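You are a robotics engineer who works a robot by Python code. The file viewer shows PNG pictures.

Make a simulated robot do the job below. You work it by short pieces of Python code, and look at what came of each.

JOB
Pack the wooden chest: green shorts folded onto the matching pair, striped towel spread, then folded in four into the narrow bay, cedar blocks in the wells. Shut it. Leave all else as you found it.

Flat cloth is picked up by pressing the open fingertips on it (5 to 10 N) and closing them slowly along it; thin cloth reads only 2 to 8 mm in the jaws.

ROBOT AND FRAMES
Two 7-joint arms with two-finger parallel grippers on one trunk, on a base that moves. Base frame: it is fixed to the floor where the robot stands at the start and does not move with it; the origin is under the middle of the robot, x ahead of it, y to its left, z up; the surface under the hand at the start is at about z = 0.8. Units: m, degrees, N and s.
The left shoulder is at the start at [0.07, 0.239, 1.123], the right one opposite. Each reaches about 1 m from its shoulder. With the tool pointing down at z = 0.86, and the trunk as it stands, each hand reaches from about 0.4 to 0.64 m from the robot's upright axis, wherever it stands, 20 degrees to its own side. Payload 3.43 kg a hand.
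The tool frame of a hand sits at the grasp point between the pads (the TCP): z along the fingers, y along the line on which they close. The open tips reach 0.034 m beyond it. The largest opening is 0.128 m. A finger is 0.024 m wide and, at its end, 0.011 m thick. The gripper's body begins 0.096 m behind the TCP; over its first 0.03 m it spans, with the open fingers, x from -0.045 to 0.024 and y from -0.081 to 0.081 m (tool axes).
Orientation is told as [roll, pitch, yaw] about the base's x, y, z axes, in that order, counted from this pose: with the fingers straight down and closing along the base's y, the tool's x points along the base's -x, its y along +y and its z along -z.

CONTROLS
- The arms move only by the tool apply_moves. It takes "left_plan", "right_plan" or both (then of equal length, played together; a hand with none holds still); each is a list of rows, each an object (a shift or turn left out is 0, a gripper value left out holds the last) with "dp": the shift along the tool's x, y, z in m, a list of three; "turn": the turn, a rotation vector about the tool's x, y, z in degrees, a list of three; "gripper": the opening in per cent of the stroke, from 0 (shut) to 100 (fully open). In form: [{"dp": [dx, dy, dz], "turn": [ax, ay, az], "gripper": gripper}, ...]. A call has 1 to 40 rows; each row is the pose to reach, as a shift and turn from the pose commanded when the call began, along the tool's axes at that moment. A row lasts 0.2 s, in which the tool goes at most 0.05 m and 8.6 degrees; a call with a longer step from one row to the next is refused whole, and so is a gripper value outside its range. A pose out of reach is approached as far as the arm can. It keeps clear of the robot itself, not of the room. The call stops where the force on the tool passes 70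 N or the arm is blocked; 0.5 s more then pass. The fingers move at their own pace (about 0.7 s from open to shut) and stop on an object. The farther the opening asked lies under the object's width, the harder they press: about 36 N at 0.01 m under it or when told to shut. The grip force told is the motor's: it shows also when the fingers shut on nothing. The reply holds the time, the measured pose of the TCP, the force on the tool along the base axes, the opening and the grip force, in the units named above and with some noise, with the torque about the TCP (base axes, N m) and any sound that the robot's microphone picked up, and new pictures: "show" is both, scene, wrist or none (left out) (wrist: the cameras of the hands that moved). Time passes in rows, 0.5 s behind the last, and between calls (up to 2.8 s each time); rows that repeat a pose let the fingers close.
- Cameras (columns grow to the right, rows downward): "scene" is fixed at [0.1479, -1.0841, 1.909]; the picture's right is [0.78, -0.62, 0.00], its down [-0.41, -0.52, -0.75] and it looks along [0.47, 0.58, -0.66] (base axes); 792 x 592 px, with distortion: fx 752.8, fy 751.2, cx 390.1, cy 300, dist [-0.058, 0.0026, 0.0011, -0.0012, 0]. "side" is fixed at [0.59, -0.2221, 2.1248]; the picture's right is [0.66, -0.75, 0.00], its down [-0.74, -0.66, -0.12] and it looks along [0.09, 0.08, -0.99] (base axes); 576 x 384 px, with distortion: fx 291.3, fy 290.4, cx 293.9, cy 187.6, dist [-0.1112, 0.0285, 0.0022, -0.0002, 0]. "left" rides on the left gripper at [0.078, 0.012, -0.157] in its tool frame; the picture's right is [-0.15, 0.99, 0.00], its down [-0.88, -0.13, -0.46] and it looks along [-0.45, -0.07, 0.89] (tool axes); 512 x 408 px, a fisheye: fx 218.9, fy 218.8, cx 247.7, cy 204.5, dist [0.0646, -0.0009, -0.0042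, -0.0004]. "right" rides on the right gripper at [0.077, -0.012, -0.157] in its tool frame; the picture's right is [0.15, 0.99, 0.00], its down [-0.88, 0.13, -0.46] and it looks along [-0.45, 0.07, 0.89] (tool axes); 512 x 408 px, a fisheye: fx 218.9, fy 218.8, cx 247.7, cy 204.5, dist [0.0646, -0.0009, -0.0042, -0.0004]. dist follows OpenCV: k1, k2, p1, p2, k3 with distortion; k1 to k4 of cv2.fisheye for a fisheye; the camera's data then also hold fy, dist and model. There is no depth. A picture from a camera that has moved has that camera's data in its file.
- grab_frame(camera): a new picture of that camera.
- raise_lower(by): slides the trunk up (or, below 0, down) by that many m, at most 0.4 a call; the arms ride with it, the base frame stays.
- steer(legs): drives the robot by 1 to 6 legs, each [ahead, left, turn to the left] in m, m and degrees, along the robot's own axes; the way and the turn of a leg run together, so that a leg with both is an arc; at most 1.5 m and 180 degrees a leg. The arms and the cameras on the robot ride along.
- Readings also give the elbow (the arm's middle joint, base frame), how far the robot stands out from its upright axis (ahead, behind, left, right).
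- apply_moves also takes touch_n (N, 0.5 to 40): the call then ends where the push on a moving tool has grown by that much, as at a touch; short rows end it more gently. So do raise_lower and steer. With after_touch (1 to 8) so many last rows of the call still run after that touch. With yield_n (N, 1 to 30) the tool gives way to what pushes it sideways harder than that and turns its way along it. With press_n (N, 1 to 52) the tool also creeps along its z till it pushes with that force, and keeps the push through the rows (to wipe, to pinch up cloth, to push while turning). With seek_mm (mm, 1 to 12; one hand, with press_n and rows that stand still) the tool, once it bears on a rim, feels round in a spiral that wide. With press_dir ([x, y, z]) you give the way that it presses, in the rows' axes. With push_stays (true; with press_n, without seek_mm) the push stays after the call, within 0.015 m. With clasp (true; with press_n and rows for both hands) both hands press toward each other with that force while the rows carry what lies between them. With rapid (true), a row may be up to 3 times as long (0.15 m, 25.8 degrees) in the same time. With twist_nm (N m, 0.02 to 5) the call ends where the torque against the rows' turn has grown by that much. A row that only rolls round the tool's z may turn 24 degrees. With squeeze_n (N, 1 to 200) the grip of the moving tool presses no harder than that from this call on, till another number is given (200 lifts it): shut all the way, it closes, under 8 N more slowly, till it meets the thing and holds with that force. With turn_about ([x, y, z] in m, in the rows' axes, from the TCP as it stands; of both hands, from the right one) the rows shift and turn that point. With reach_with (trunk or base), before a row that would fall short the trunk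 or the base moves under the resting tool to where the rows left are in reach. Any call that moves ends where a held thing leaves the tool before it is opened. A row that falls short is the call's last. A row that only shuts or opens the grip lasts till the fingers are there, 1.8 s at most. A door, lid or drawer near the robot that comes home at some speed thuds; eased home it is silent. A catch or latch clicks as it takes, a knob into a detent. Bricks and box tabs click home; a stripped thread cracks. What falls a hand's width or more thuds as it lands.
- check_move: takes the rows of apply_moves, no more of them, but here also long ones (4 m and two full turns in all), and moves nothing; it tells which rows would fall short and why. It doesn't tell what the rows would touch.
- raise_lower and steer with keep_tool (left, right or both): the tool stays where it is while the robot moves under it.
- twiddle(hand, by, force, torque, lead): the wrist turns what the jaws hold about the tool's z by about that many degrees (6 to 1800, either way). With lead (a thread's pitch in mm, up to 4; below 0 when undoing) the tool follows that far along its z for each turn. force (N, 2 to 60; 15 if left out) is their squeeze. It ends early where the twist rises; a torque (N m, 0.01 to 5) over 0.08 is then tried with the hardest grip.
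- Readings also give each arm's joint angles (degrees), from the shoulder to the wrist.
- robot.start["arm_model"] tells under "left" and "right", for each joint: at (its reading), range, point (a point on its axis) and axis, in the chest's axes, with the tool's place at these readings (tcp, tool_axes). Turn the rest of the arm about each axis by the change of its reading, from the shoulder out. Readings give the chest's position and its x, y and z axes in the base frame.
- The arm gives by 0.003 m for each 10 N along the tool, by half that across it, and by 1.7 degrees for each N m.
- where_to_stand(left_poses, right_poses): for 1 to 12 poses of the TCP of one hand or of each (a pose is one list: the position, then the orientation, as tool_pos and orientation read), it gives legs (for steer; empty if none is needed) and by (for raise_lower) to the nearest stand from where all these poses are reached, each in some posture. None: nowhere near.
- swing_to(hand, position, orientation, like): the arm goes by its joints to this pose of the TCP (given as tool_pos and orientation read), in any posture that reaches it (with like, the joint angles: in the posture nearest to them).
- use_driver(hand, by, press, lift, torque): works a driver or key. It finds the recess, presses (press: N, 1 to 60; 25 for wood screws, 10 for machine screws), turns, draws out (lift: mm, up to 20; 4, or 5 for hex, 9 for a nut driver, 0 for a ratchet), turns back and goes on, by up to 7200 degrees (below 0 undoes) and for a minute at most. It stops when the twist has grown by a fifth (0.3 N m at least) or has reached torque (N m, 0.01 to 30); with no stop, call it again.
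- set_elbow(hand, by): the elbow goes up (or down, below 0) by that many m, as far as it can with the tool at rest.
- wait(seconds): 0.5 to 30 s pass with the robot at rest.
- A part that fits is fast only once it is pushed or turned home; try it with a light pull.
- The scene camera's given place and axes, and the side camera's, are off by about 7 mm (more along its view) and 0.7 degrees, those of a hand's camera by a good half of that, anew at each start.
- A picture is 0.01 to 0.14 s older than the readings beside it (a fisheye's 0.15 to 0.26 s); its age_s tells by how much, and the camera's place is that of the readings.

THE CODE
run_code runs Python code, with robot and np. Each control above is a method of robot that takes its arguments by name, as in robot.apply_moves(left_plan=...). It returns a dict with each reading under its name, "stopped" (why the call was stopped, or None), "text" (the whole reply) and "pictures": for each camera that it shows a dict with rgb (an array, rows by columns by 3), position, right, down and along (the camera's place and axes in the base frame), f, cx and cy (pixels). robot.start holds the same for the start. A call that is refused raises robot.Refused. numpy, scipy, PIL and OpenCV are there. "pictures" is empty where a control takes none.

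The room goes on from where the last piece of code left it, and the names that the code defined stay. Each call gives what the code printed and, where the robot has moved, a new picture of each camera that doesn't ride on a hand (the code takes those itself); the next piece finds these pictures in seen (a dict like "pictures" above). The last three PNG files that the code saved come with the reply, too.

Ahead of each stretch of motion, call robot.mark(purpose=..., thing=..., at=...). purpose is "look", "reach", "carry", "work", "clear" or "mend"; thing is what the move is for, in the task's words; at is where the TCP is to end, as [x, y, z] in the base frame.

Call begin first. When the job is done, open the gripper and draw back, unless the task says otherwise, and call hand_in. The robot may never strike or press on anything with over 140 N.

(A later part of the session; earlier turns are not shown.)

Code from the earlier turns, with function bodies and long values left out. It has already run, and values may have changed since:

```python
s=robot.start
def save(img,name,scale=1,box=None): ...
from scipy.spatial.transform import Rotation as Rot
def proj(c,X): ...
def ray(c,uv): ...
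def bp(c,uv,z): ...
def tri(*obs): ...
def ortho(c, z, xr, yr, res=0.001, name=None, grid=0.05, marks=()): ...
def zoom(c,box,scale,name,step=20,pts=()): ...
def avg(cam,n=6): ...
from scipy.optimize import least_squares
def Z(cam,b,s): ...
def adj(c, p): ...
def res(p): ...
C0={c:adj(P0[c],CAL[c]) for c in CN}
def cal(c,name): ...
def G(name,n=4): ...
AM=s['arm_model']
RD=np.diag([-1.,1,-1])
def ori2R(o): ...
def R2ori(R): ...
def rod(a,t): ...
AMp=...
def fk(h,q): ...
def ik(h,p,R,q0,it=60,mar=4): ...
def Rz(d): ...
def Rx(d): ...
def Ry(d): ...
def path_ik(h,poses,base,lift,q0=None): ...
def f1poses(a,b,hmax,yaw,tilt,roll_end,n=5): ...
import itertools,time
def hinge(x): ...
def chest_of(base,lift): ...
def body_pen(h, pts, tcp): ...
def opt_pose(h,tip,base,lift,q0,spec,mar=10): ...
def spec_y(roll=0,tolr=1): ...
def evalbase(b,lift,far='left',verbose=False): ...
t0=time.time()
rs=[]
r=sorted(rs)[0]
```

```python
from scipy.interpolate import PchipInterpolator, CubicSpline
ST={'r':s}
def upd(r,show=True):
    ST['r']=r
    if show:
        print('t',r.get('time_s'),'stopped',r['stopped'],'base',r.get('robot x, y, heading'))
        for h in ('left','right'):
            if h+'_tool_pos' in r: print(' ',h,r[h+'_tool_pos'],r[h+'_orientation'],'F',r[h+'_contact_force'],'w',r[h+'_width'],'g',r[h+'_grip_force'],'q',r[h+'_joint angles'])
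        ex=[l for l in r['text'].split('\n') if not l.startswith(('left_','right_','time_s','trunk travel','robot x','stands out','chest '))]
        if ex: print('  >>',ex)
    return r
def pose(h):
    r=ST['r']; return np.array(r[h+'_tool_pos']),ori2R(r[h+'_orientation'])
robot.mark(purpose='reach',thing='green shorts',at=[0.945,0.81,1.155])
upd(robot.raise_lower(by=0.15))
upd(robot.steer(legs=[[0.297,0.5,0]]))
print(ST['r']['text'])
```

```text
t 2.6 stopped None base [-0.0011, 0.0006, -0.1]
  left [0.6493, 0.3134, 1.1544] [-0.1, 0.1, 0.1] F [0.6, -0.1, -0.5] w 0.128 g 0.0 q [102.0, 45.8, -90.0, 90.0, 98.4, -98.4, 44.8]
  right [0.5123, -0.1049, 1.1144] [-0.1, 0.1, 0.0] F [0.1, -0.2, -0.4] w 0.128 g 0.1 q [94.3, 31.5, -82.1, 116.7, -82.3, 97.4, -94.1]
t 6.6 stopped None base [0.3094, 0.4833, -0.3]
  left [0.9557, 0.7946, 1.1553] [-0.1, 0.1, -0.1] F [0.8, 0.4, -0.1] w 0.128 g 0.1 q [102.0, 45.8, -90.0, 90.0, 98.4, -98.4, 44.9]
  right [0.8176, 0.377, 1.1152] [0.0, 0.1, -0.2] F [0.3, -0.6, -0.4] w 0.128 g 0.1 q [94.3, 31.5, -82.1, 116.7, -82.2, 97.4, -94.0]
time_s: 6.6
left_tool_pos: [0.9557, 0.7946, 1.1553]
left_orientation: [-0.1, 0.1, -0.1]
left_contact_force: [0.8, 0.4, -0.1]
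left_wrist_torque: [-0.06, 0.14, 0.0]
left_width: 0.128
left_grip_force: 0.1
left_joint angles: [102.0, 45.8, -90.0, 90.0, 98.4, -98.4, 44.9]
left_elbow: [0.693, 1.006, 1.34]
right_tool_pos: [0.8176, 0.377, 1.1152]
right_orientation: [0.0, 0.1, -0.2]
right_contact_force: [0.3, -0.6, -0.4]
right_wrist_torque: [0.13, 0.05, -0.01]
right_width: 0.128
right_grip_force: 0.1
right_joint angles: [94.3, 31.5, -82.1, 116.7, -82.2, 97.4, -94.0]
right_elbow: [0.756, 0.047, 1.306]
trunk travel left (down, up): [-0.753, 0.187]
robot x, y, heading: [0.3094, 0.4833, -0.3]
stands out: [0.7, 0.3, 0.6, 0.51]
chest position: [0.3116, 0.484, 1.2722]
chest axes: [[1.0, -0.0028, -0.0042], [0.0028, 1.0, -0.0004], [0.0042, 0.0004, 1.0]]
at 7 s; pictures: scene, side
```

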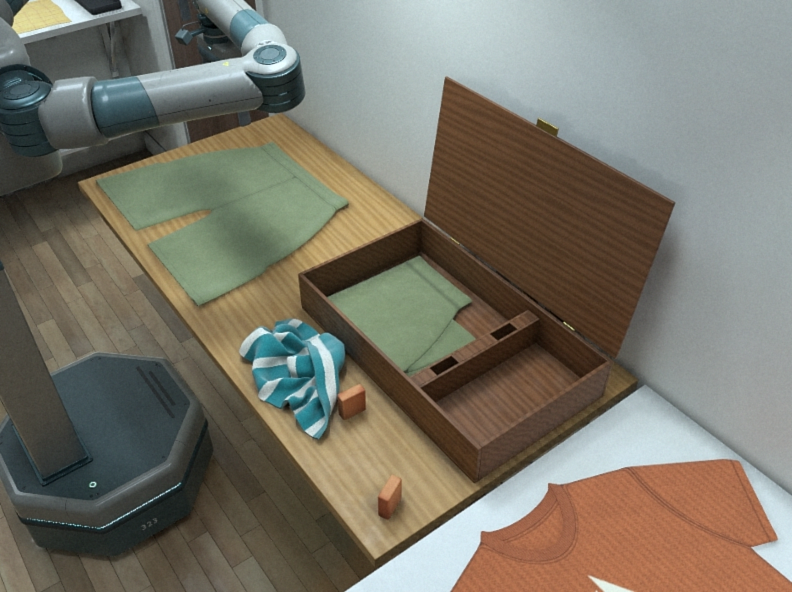

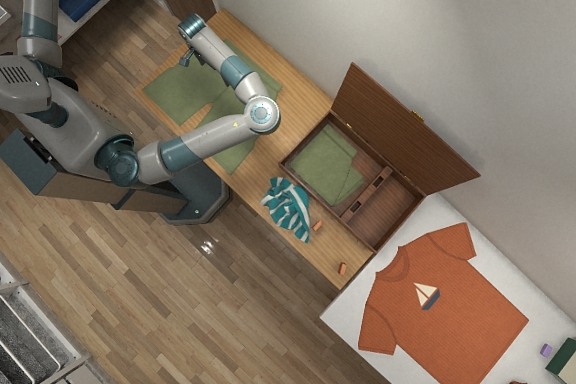

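```python
def TR(roll=0,tilt=0,yaw=0): return Rx(roll)@Ry(-tilt)@Rz(yaw)@RD   # tilt>0: fingers point ahead; roll>0: fingers point to +y
def tcp(tip,R): return np.array(tip,float)-0.034*R[:,2]
def tipof(h):
    p,R=pose(h); return p+0.034*R[:,2]
def rows_of(h,poses,start=None):
    p0,R0=start or pose(h); out=[]
    for w in poses:
        d={'dp':(R0.T@(np.array(w[0])-p0)).tolist(),'turn':np.degrees(Rot.from_matrix(R0.T@w[1]).as_rotvec()).tolist()}
        if len(w)>2 and w[2] is not None: d['gripper']=float(w[2])
        out.append(d)
    return out
def chk(left=None,right=None):
    kw={}
    if left: kw['left_plan']=rows_of('left',left)
    if right: kw['right_plan']=rows_of('right',right)
    r=robot.check_move(**kw); print(r['text']); return r
def plan(W,v=0.04,w=7.5,n=None,ease=True,start=None):
    # W: {hand:[(p,R,grip|None),...]}, same count for both hands; smooth through the waypoints
    K={}
    for h,ws in W.items():
        p0,R0=(start or {}).get(h) or pose(h); g=ST['r'][h+'_width']/0.128*100
        Ps=[p0];Rs=[R0];gs=[g];given=False
        for x in ws:
            Ps.append(np.array(x[0],float));Rs.append(x[1])
            if len(x)>2 and x[2] is not None: g=x[2];given=True
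            gs.append(g)
        rv=np.array([Rot.from_matrix(R0.T@R).as_rotvec() for R in Rs])
        K[h]=(np.array(Ps),rv,R0,np.array(gs),given)
    seg=np.max([np.maximum(np.linalg.norm(np.diff(k[0],axis=0),axis=1)/v,np.degrees(np.linalg.norm(np.diff(k[1],axis=0),axis=1))/w) for k in K.values()],0)+1e-3
    T=np.r_[0,np.cumsum(seg)]
    N=n or max(2,int(np.ceil(T[-1]+(1.5 if ease else 0))))
    while True:
        sp=np.ones(N)
        if ease and N>=4: sp[0]=sp[-1]=0.45; sp[1]=sp[-2]=0.8
        ts=np.cumsum(sp)/sp.sum()*T[-1]; out={};ok=True
        for h,(Ps,rv,R0,gs,given) in K.items():
            P_=PchipInterpolator(T,Ps)(ts);V=PchipInterpolator(T,rv)(ts);g=np.interp(ts,T,gs)
            Rr=[R0@Rot.from_rotvec(x).as_matrix() for x in V]
            dP=np.linalg.norm(np.diff(np.r_[Ps[:1],P_],axis=0),axis=1).max()
            dR=max(np.degrees(Rot.from_matrix(a.T@b).magnitude()) for a,b in zip([R0]+Rr[:-1],Rr))
            if dP>0.049 or dR>8.4: ok=False
            out[h]=[(p,R,float(np.clip(x,0,100)) if given else None) for p,R,x in zip(P_,Rr,g)]
        if ok: return out
        N+=1
def run(pl,show=True,start=None,**kw):
    a={h+'_plan':rows_of(h,ps,(start or {}).get(h)) for h,ps in pl.items()}
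    return upd(robot.apply_moves(**a,**kw),show)
def go(left=None,right=None,v=0.04,w=7.5,n=None,ease=True,**kw):
    W={h:x for h,x in (('left',left),('right',right)) if x}
    return run(plan(W,v,w,n,ease),**kw)
def f1(a,e,hm,R_of,n=8):
    o=[]
    for t in np.linspace(0,1,n+1):
        th=np.pi*t;u=(1-np.cos(th))/2
        tip=np.array(a)*(1-u)+np.array(e)*u+[0,0,hm*np.sin(th)];R=R_of(u);o.append((tcp(tip,R),R))
    return o
Lf=f1([1.022,0.60,0.8],[1.014,0.30,0.81],0.12,lambda u:TR(0,10+5*u,0))
Rf=f1([0.61,0.735,0.8],[0.596,0.185,0.81],0.22,lambda u:TR(15*u,-12,0))
chk([(Lf[0][0]+[0,0,.1],Lf[0][1])]+Lf,[(Rf[0][0]+[0,0,.1],Rf[0][1])]+Rf)
cl=G('left');cr=G('right');cs=G('scene')
ortho(cl,0.8,(0.5,1.15),(0.1,0.85),0.0008,'o1.png');ortho(cr,0.8,(0.5,1.15),(0.1,0.85),0.0008,'o2.png');ortho(cs,0.8,(0.5,1.15),(-0.4,0.85),0.001,'o3.png')
```

```text
right hand would fall short: row 7, 8, 9, 10 (row 7: joint 4 at its end (1 is at the shoulder); short by 0.061 m and 2.0 degrees; another posture of the arm reaches the last pose; with reach_with the robot looks for a place from which the rows are in reach)
at 7 s; pictures: scene, side, o1.png, o2.png, o3.png
```

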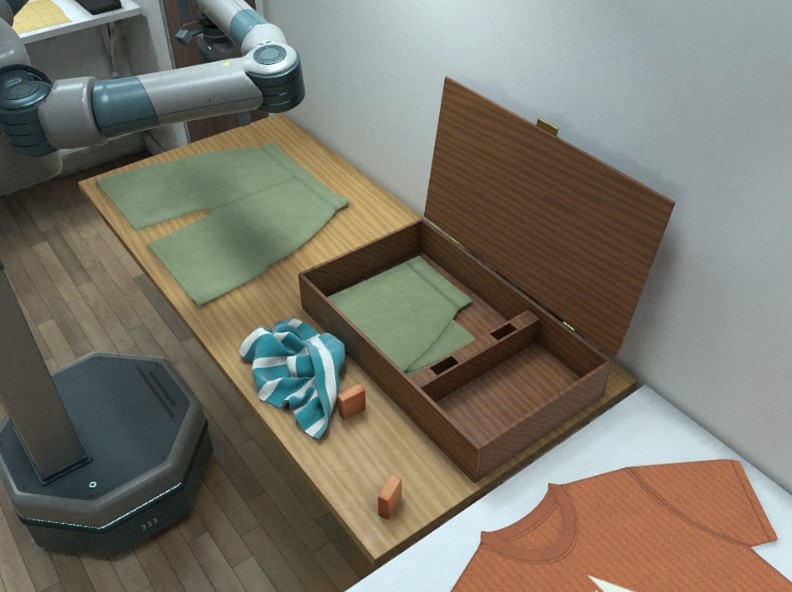

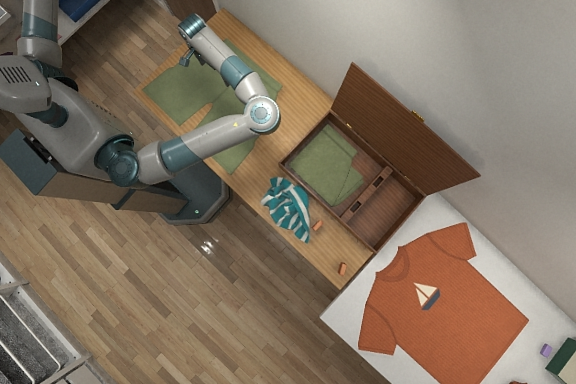

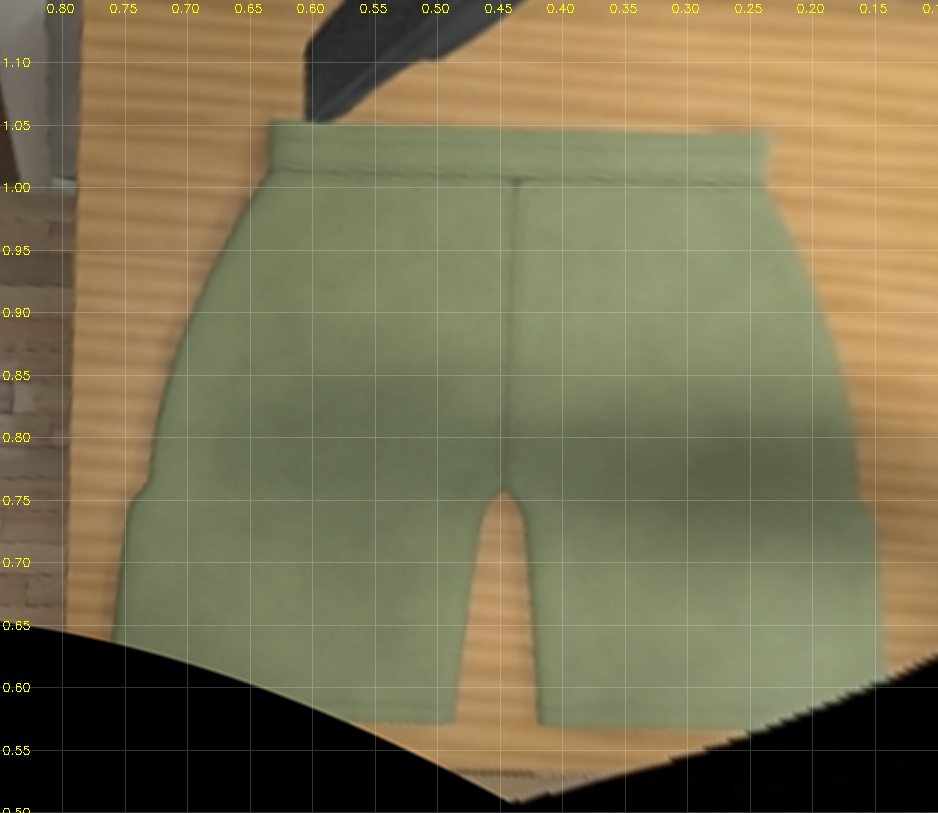

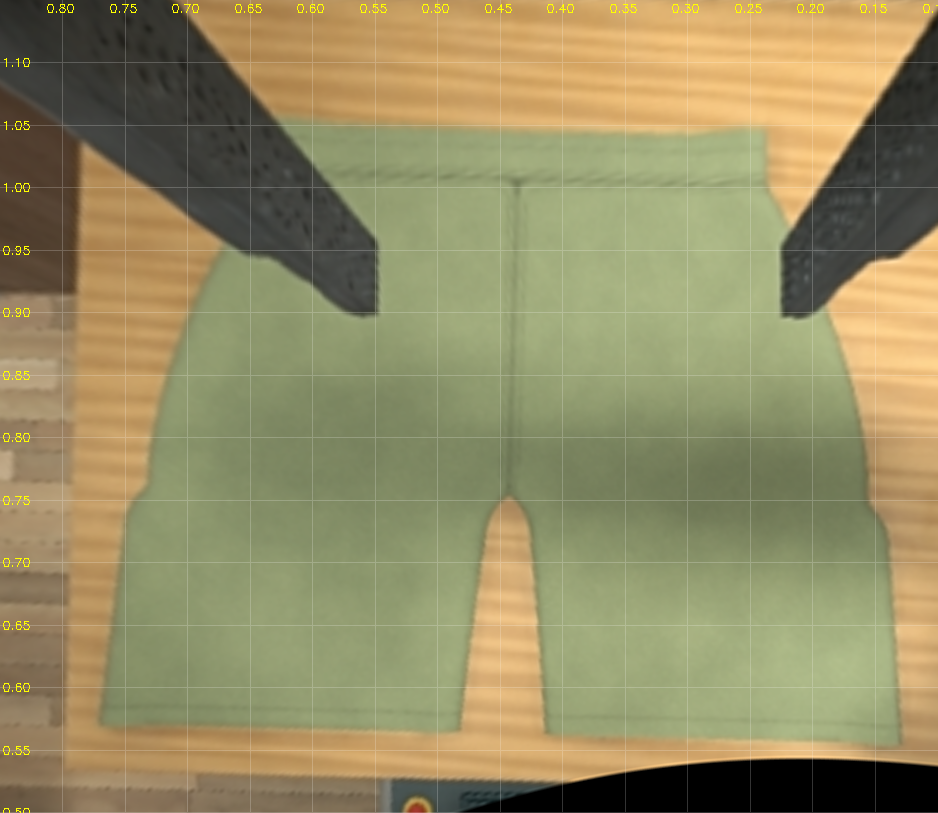

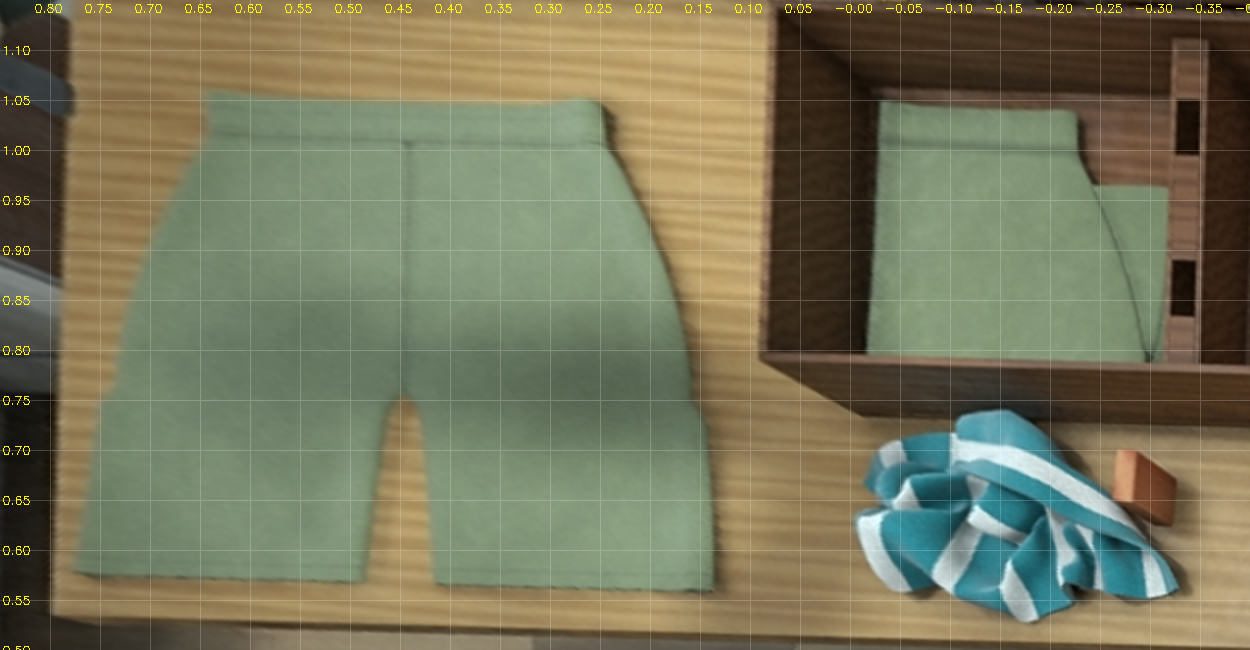

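```python
for t0_,tm,te in [(0,-25,-10),(-8,-25,-12),(-10,-22,-15),(-10,-30,-15)]:
    Lf=f1([1.024,0.599,0.8],[1.016,0.298,0.81],0.125,lambda u:TR(15*u,10*u,-1.5),12)
    Rf=f1([0.605,0.734,0.8],[0.591,0.185,0.81],0.22,lambda u:TR(15*u,float(PchipInterpolator([0,.55,.85,1],[t0_,tm,tm,te])(u)),-1.5),12)
    print(t0_,tm,te);chk([(Lf[0][0]+[0,0,.1],Lf[0][1])]+Lf,[(Rf[0][0]+[0,0,.1],Rf[0][1])]+Rf)
```

```text
0 -25 -10
left hand would fall short: row 12, 13, 14 (row 12: joint 2 at its end (1 is at the shoulder); short by 0.023 m and 1.0 degrees; no clear posture reaches the last pose from here; it does with the base 0.0 m ahead and -0.1 to the left and the trunk moved by -0.15; with reach_with the robot looks for a place from which the rows are in reach)
-8 -25 -12
left hand would fall short: row 12, 13, 14 (row 12: joint 2 at its end (1 is at the shoulder); short by 0.023 m and 1.0 degrees; no clear posture reaches the last pose from here; it does with the base 0.0 m ahead and -0.1 to the left and the trunk moved by -0.15; with reach_with the robot looks for a place from which the rows are in reach)
-10 -22 -15
left hand would fall short: row 12, 13, 14 (row 12: joint 2 at its end (1 is at the shoulder); short by 0.023 m and 1.0 degrees; no clear posture reaches the last pose from here; it does with the base 0.0 m ahead and -0.1 to the left and the trunk moved by -0.15; with reach_with the robot looks for a place from which the rows are in reach)
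-10 -30 -15
left hand would fall short: row 12, 13, 14 (row 12: joint 2 at its end (1 is at the shoulder); short by 0.023 m and 1.0 degrees; no clear posture reaches the last pose from here; it does with the base 0.0 m ahead and -0.1 to the left and the trunk moved by -0.15; with reach_with the robot looks for a place from which the rows are in reach)
at 7 s; pictures: scene, side
```

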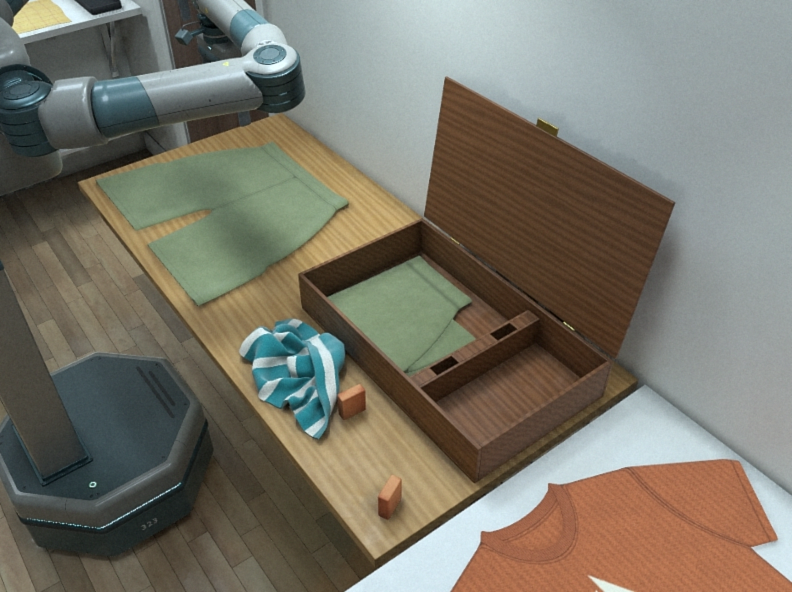

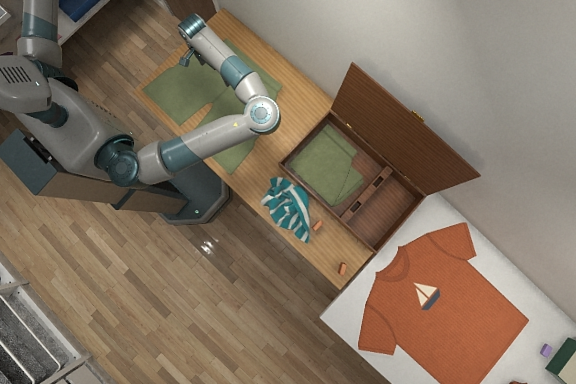

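```python
for rl,tl in [(0,12),(0,18),(10,22),(15,28)]:
    Lf=f1([1.024,0.599,0.8],[1.016,0.29,0.81],0.125,lambda u:TR(rl*u,tl*u,-1.5),12)
    Rf=f1([0.605,0.734,0.8],[0.591,0.18,0.81],0.22,lambda u:TR(20*u,float(PchipInterpolator([0,.55,.85,1],[0,-20,-20,-5])(u)),-1.5),12)
    print(rl,tl);chk([(Lf[0][0]+[0,0,.1],Lf[0][1])]+Lf,[(Rf[0][0]+[0,0,.1],Rf[0][1])]+Rf)
```

```text
0 12
every row is in reach
0 18
every row is in reach
10 22
left hand would fall short: row 14 (row 14: the arm would meet the robot's body; short by 0.006 m and 0.0 degrees; the last pose is in reach with the trunk moved by -0.4 m; with reach_with the robot looks for a place from which the rows are in reach)
15 28
left hand would fall short: row 14 (row 14: the arm would meet the robot's body; short by 0.025 m and 0.0 degrees; no clear posture reaches the last pose from here; it does with the base 0.2 m ahead and 0.0 to the left; it does with the tool turned by [-26.0, 4.0, -13.0] degrees about the base axes; with reach_with the robot looks for a place from which the rows are in reach)
at 7 s; pictures: scene, side
```

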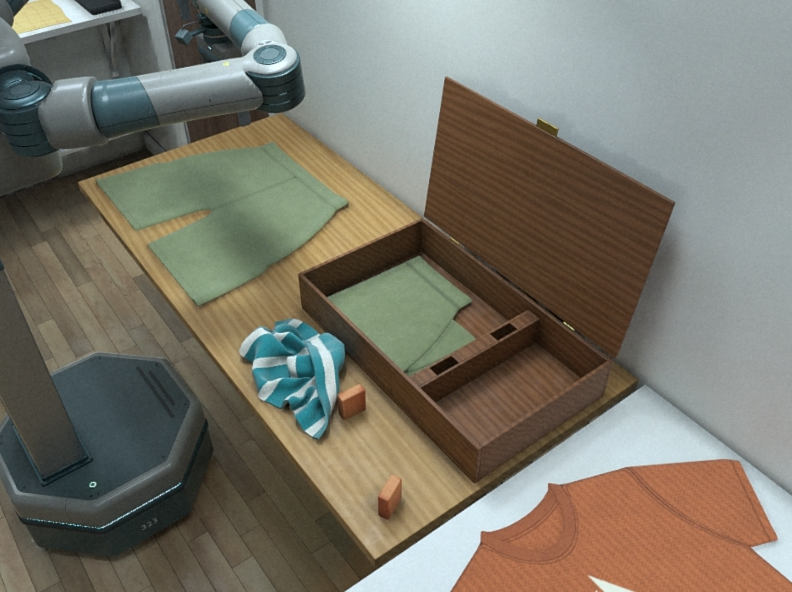

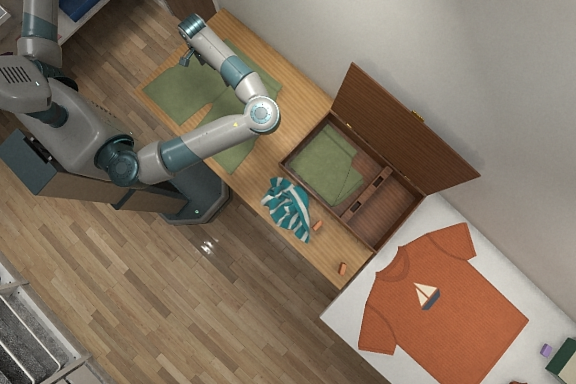

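```python
Rv=TR(0,0,-1.5)
aL=np.array([1.024,0.599,0.817]);aR=np.array([0.605,0.732,0.817])
robot.mark(purpose='reach',thing='green shorts',at=tcp(aL,Rv).tolist())
pl=plan({'left':[(tcp(aL+[-0.005,0.02,0.07],Rv),Rv,35),(tcp(aL,Rv),Rv,35)],'right':[(tcp(aR+[0.02,-0.04,0.07],Rv),Rv,35),(tcp(aR,Rv),Rv,35)]})
chk(pl['left'],pl['right'])
r=run(pl)
cl=G('left');cr=G('right')
ortho(cl,0.802,(0.85,1.15),(0.45,0.8),0.0004,'o1.png',marks=[tipof('left')]);ortho(cr,0.8,(0.5,0.75),(0.55,0.9),0.0004,'o2.png',marks=[tipof('right')])
save(np.hstack([cl['rgb'],cr['rgb']]),'lr.png',1.5)
```

```text
every row is in reach
t 11.1 stopped None base [0.3093, 0.4833, -0.3]
  left [1.0234, 0.5991, 0.8521] [0.0, 0.1, -1.6] F [0.4, 0.8, -0.6] w 0.045 g 0.1 q [77.7, 18.1, -97.0, 66.0, 83.3, -75.4, 48.0]
  right [0.6045, 0.7315, 0.8516] [-0.1, -0.3, -1.4] F [0.1, -0.1, 0.1] w 0.045 g 0.0 q [72.5, -21.6, -107.0, 95.7, -107.8, 81.9, -57.7]
  >> ["left joints allow a turn about the tool's z of: [220.0, -120.0]", "right joints allow a turn about the tool's z of: [160.0, -110.0]"]
at 11 s; pictures: scene, side, o1.png, o2.png, lr.png
```

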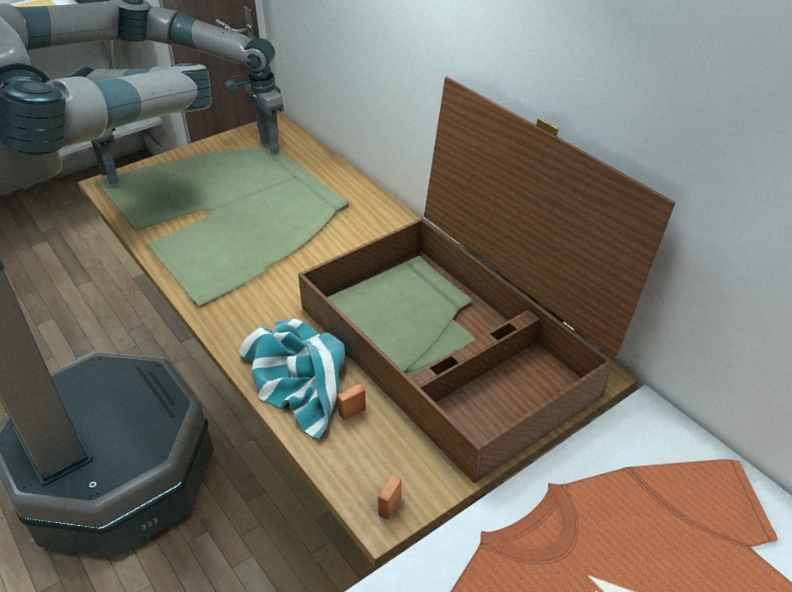

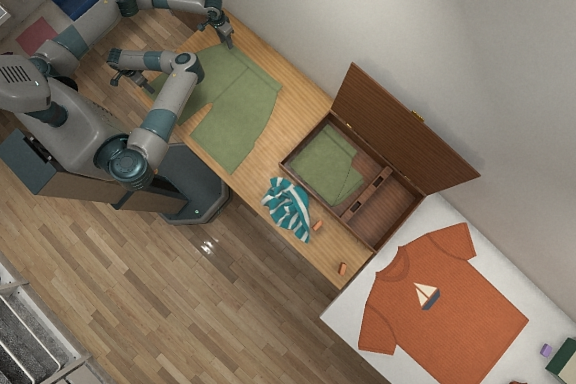

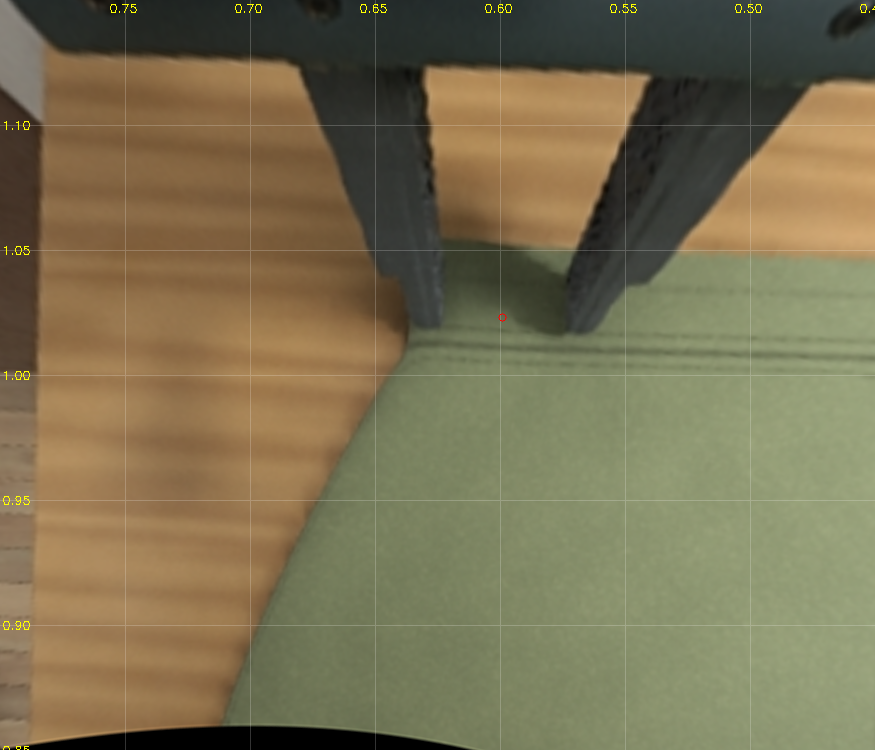

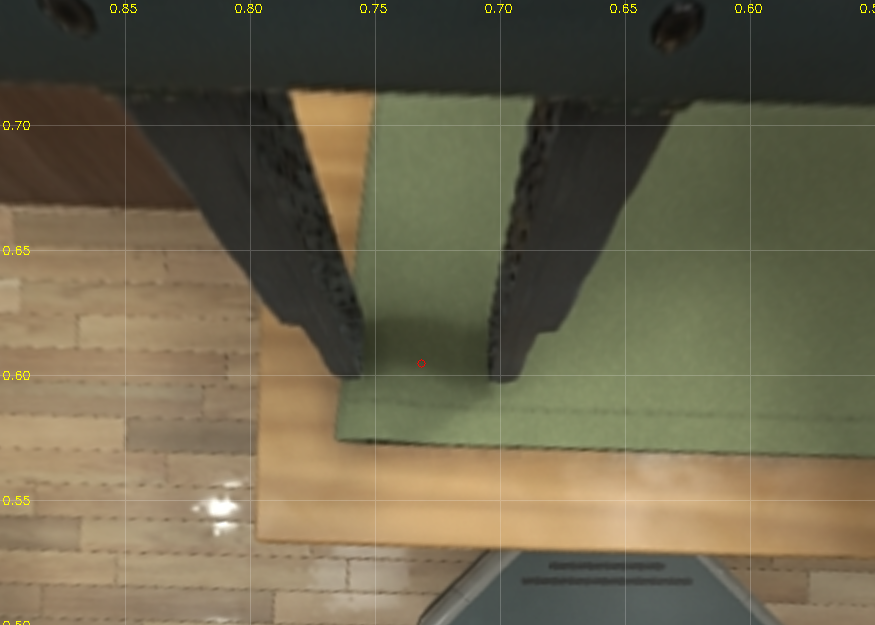

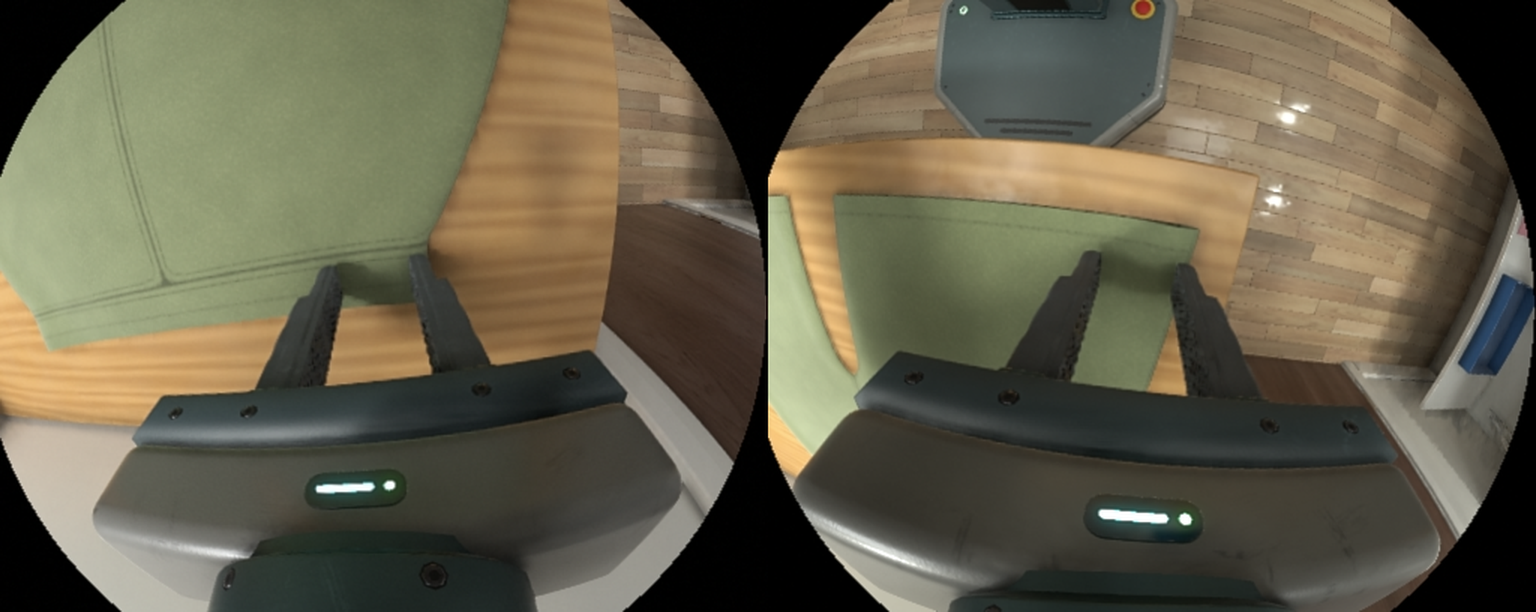

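```python
robot.mark(purpose='reach',thing='green shorts',at=[1.024,0.599,0.834])
Lr=[{'dp':[0,0,z]} for z in (0.006,0.011,0.011,0.011,0.011,0.011,0.011)]
Rr=[{'dp':[0,y,z]} for y,z in [(-0.003,0.006)]+[(-0.005,0.011)]*6]
r=upd(robot.apply_moves(left_plan=Lr,right_plan=Rr,press_n=7))
```

```text
t 12.7 stopped None base [0.3093, 0.4833, -0.3]
  left [1.023, 0.5988, 0.8374] [0.0, 0.1, -1.6] F [-0.7, 1.5, 7.9] w 0.045 g 0.0 q [76.3, 17.5, -96.9, 64.4, 82.6, -74.5, 47.2]
  right [0.6034, 0.727, 0.8365] [0.0, -0.3, -1.3] F [0.9, 0.9, 8.3] w 0.045 g 0.1 q [71.4, -21.1, -108.5, 95.5, -109.0, 80.7, -57.8]
  >> ["left joints allow a turn about the tool's z of: [210.0, -120.0]", "right joints allow a turn about the tool's z of: [170.0, -110.0]"]
at 13 s; pictures: scene, side
```

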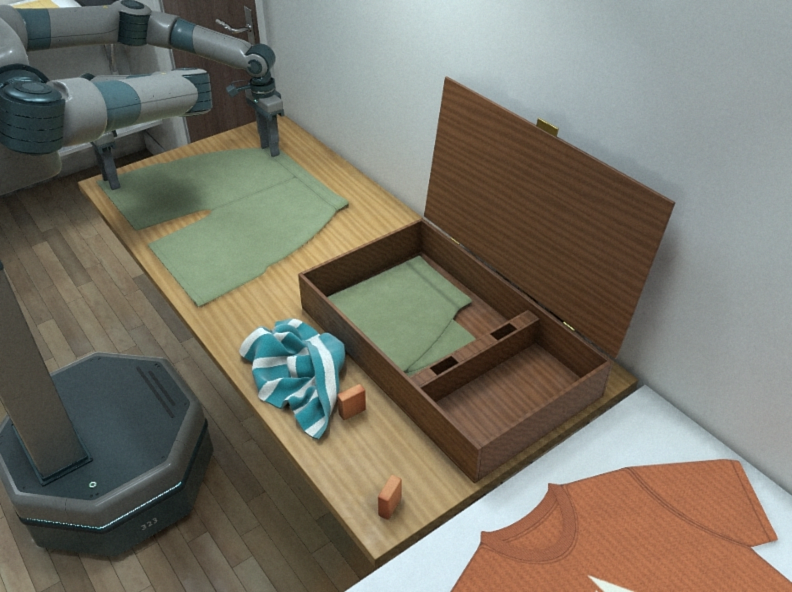

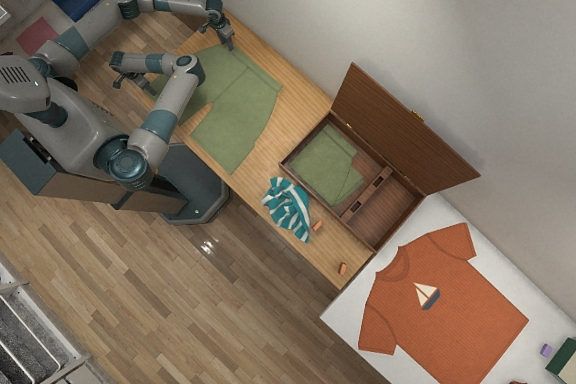

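```python
robot.mark(purpose='work',thing='green shorts',at=[1.023,0.582,0.837])
rows=[{'dp':[0,-0.017*min(1,(i+1)/8),0],'gripper':max(0,35*(1-(i+1)/8))} for i in range(10)]
r=upd(robot.apply_moves(left_plan=rows,right_plan=rows,press_n=7))
def lr(name='lr.png',sc=1.5):
    global cl,cr
    cl=G('left',2);cr=G('right',2);save(np.hstack([cl['rgb'],cr['rgb']]),name,sc)
lr()
cs=G('scene');zoom(cs,(60,100,360,340),4,'z1.png')
```

```text
t 15.1 stopped None base [0.3093, 0.4833, -0.3]
  left [1.0229, 0.5827, 0.8376] [0.2, 0.1, -1.5] F [-1.6, 2.8, 7.6] w 0.0084 g 34.0 q [76.1, 15.6, -96.7, 63.2, 82.2, -75.0, 48.1]
  right [0.6033, 0.7109, 0.8374] [0.3, -0.3, -1.2] F [1.3, 1.4, 7.0] w 0.0071 g 24.0 q [71.9, -19.1, -108.8, 98.7, -109.7, 80.6, -56.7]
  >> ["left joints allow a turn about the tool's z of: [220.0, -120.0]", "right joints allow a turn about the tool's z of: [190.0, -120.0]"]
at 15 s; pictures: scene, side, lr.png, z1.png
```

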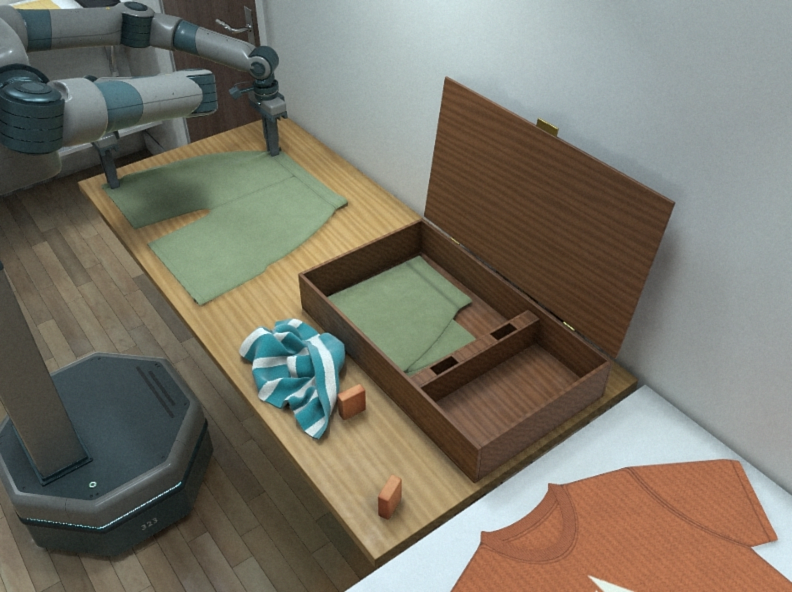

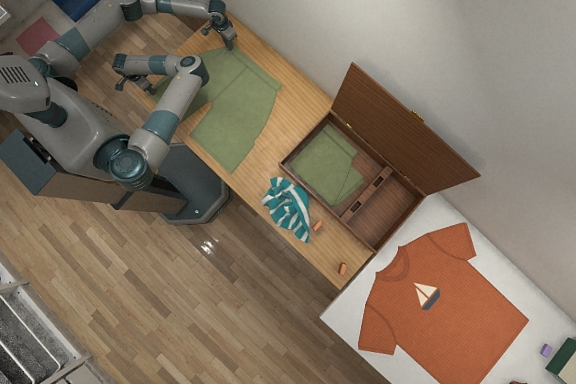

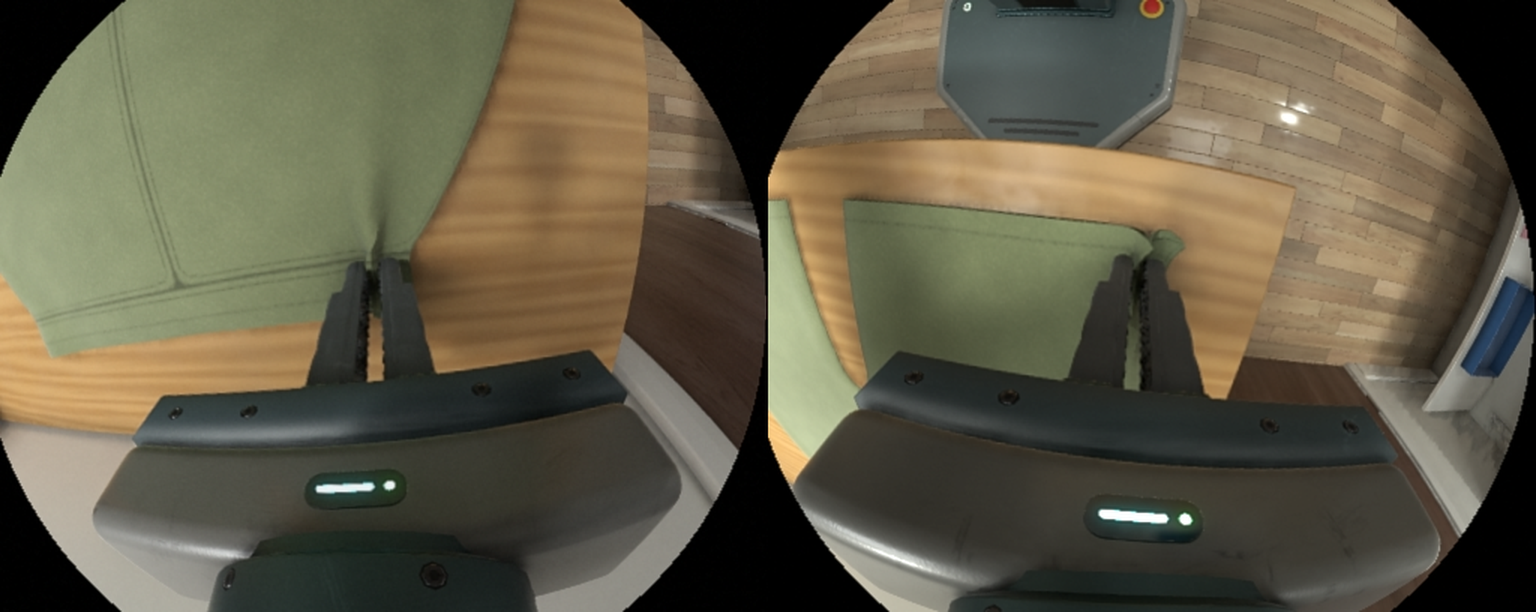

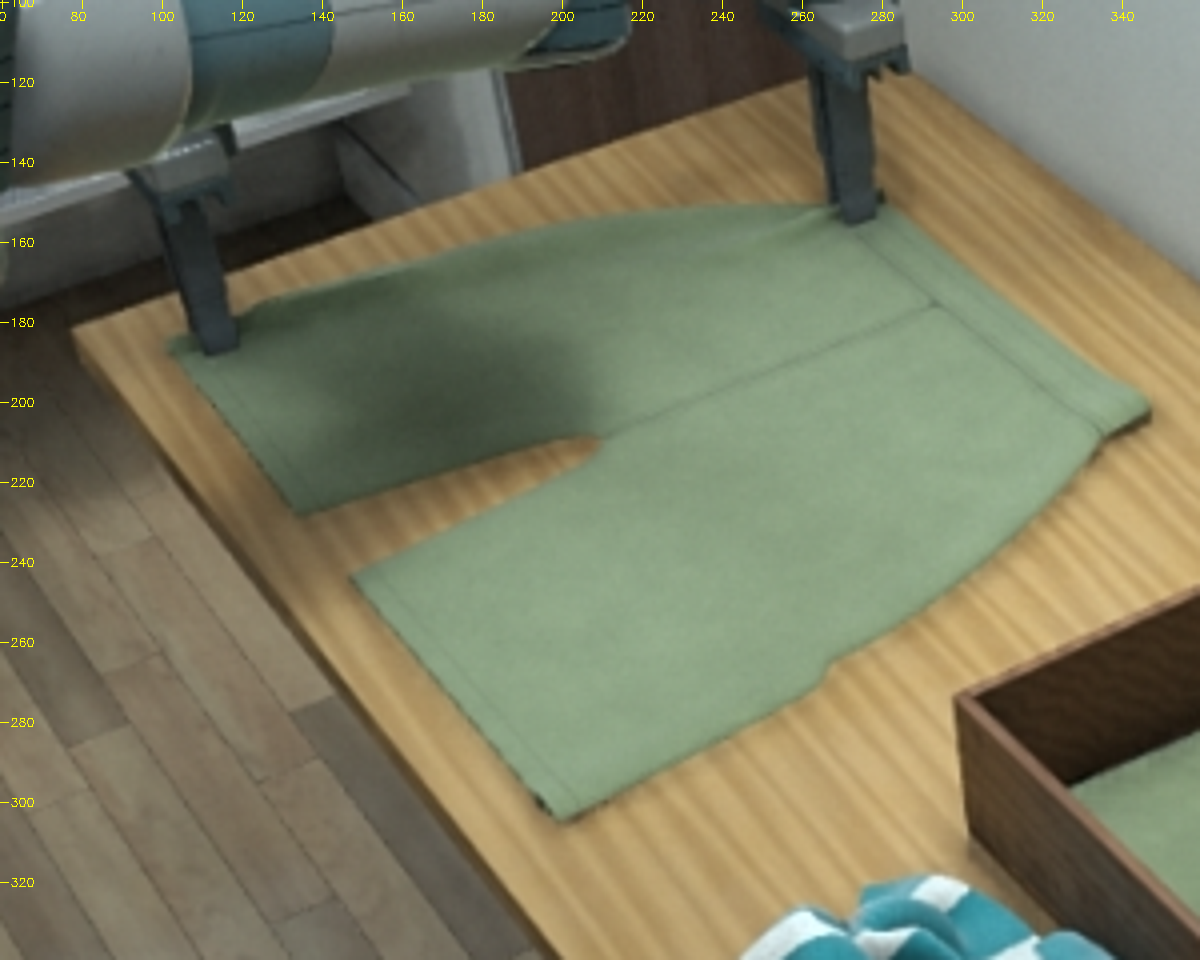

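```python
eL=[1.016,0.302,0.816];eR=[0.590,0.191,0.816]
Lf=f1(tipof('left'),eL,0.112,lambda u:TR(0,13*u,-1.5),14)
Rf=f1(tipof('right'),eR,0.218,lambda u:TR(20*u,float(PchipInterpolator([0,.55,.85,1],[0,-20,-20,-5])(u)),-1.5),14)
pl=plan({'left':Lf[1:],'right':Rf[1:]},v=0.03)
print(len(pl['left']));rr=chk(pl['left'],pl['right'])
if 'every row' in rr['text']:
    robot.mark(purpose='work',thing='green shorts',at=Lf[-1][0].tolist())
    run(pl);lr();cs=G('scene');zoom(cs,(60,100,360,340),4,'z1.png')
```

```text
27
every row is in reach
t 21.2 stopped None base [0.3093, 0.4833, -0.3]
  left [1.0079, 0.2998, 0.8488] [0.3, -12.8, -1.7] F [-3.0, -0.5, 5.9] w 0.0084 g 33.6 q [74.7, -16.2, -98.0, 42.2, 70.7, -70.6, 62.2]
  right [0.5914, 0.1753, 0.8494] [19.8, 5.3, 0.1] F [2.9, 0.7, 1.5] w 0.0037 g 36.1 q [43.3, 80.1, -83.2, 138.9, -110.6, 56.4, -121.8]
  >> ["left joints allow a turn about the tool's z of: [230.0, -110.0]", "right joints allow a turn about the tool's z of: [290.0, -50.0]"]
at 21 s; pictures: scene, side, lr.png, z1.png
```

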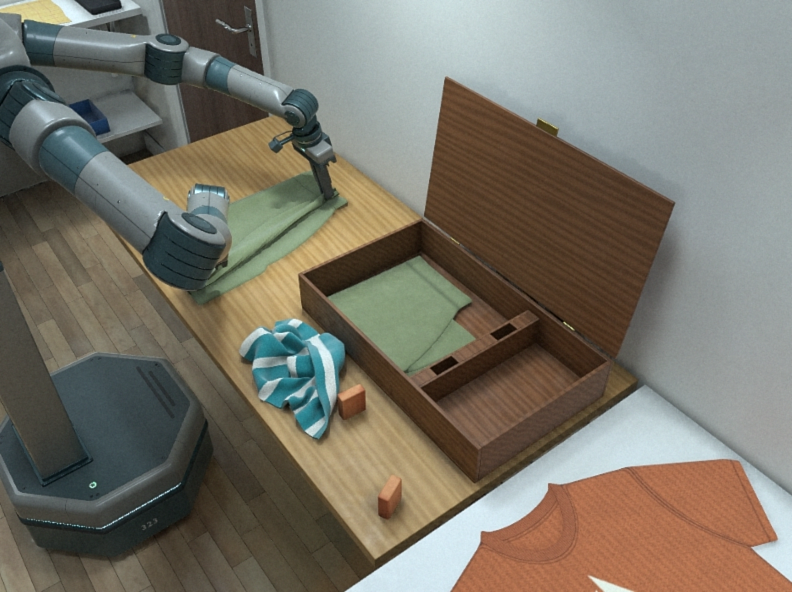

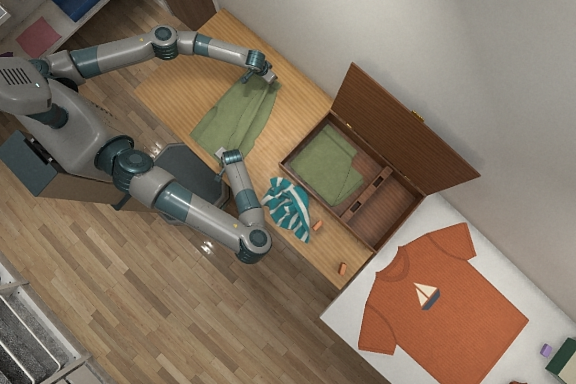

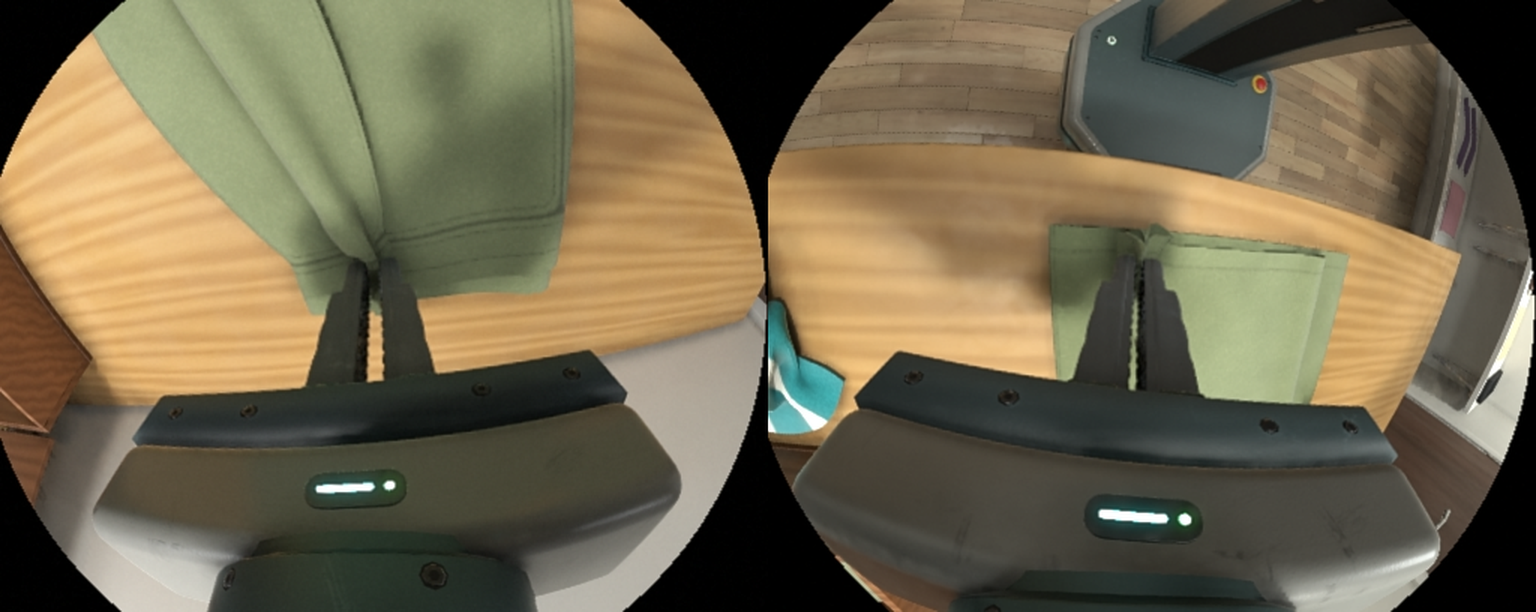

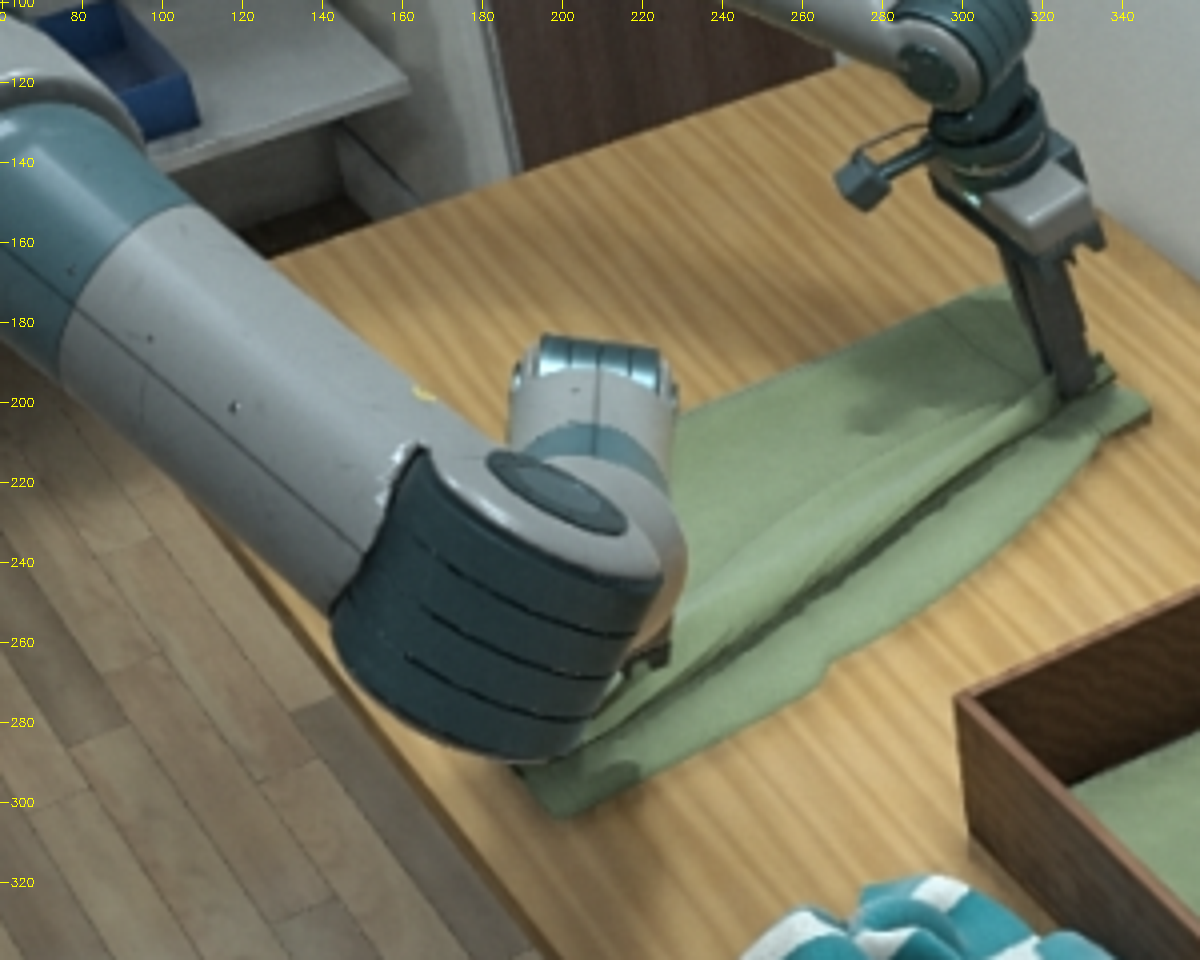

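```python
cd=G('side');cs=G('scene',6)
a=ortho(cl,0.812,(0.5,1.1),(0.08,0.52),0.0008,'o1.png',marks=[tipof('left')])
ortho(cd,0.812,(0.5,1.1),(0.08,0.52),0.0008,'o2.png',marks=[tipof('left'),tipof('right')])
zoom(cr,(170,110,400,290),5,'z1.png')
print(upd(robot.wait(seconds=0.5)) and '')
```

```text
t 21.7 stopped None base [0.3093, 0.4833, -0.3]
  left [1.0079, 0.2998, 0.8488] [0.4, -12.8, -1.7] F [-3.1, -0.4, 5.9] w 0.0084 g 33.0 q [74.7, -16.3, -98.0, 42.2, 70.8, -70.6, 62.2]
  right [0.5914, 0.1752, 0.8492] [19.8, 5.3, 0.1] F [2.9, 0.8, 1.3] w 0.0037 g 36.1 q [43.2, 80.1, -83.2, 138.9, -110.6, 56.4, -121.8]
at 22 s; pictures: scene, side, o1.png, o2.png, z1.png
```

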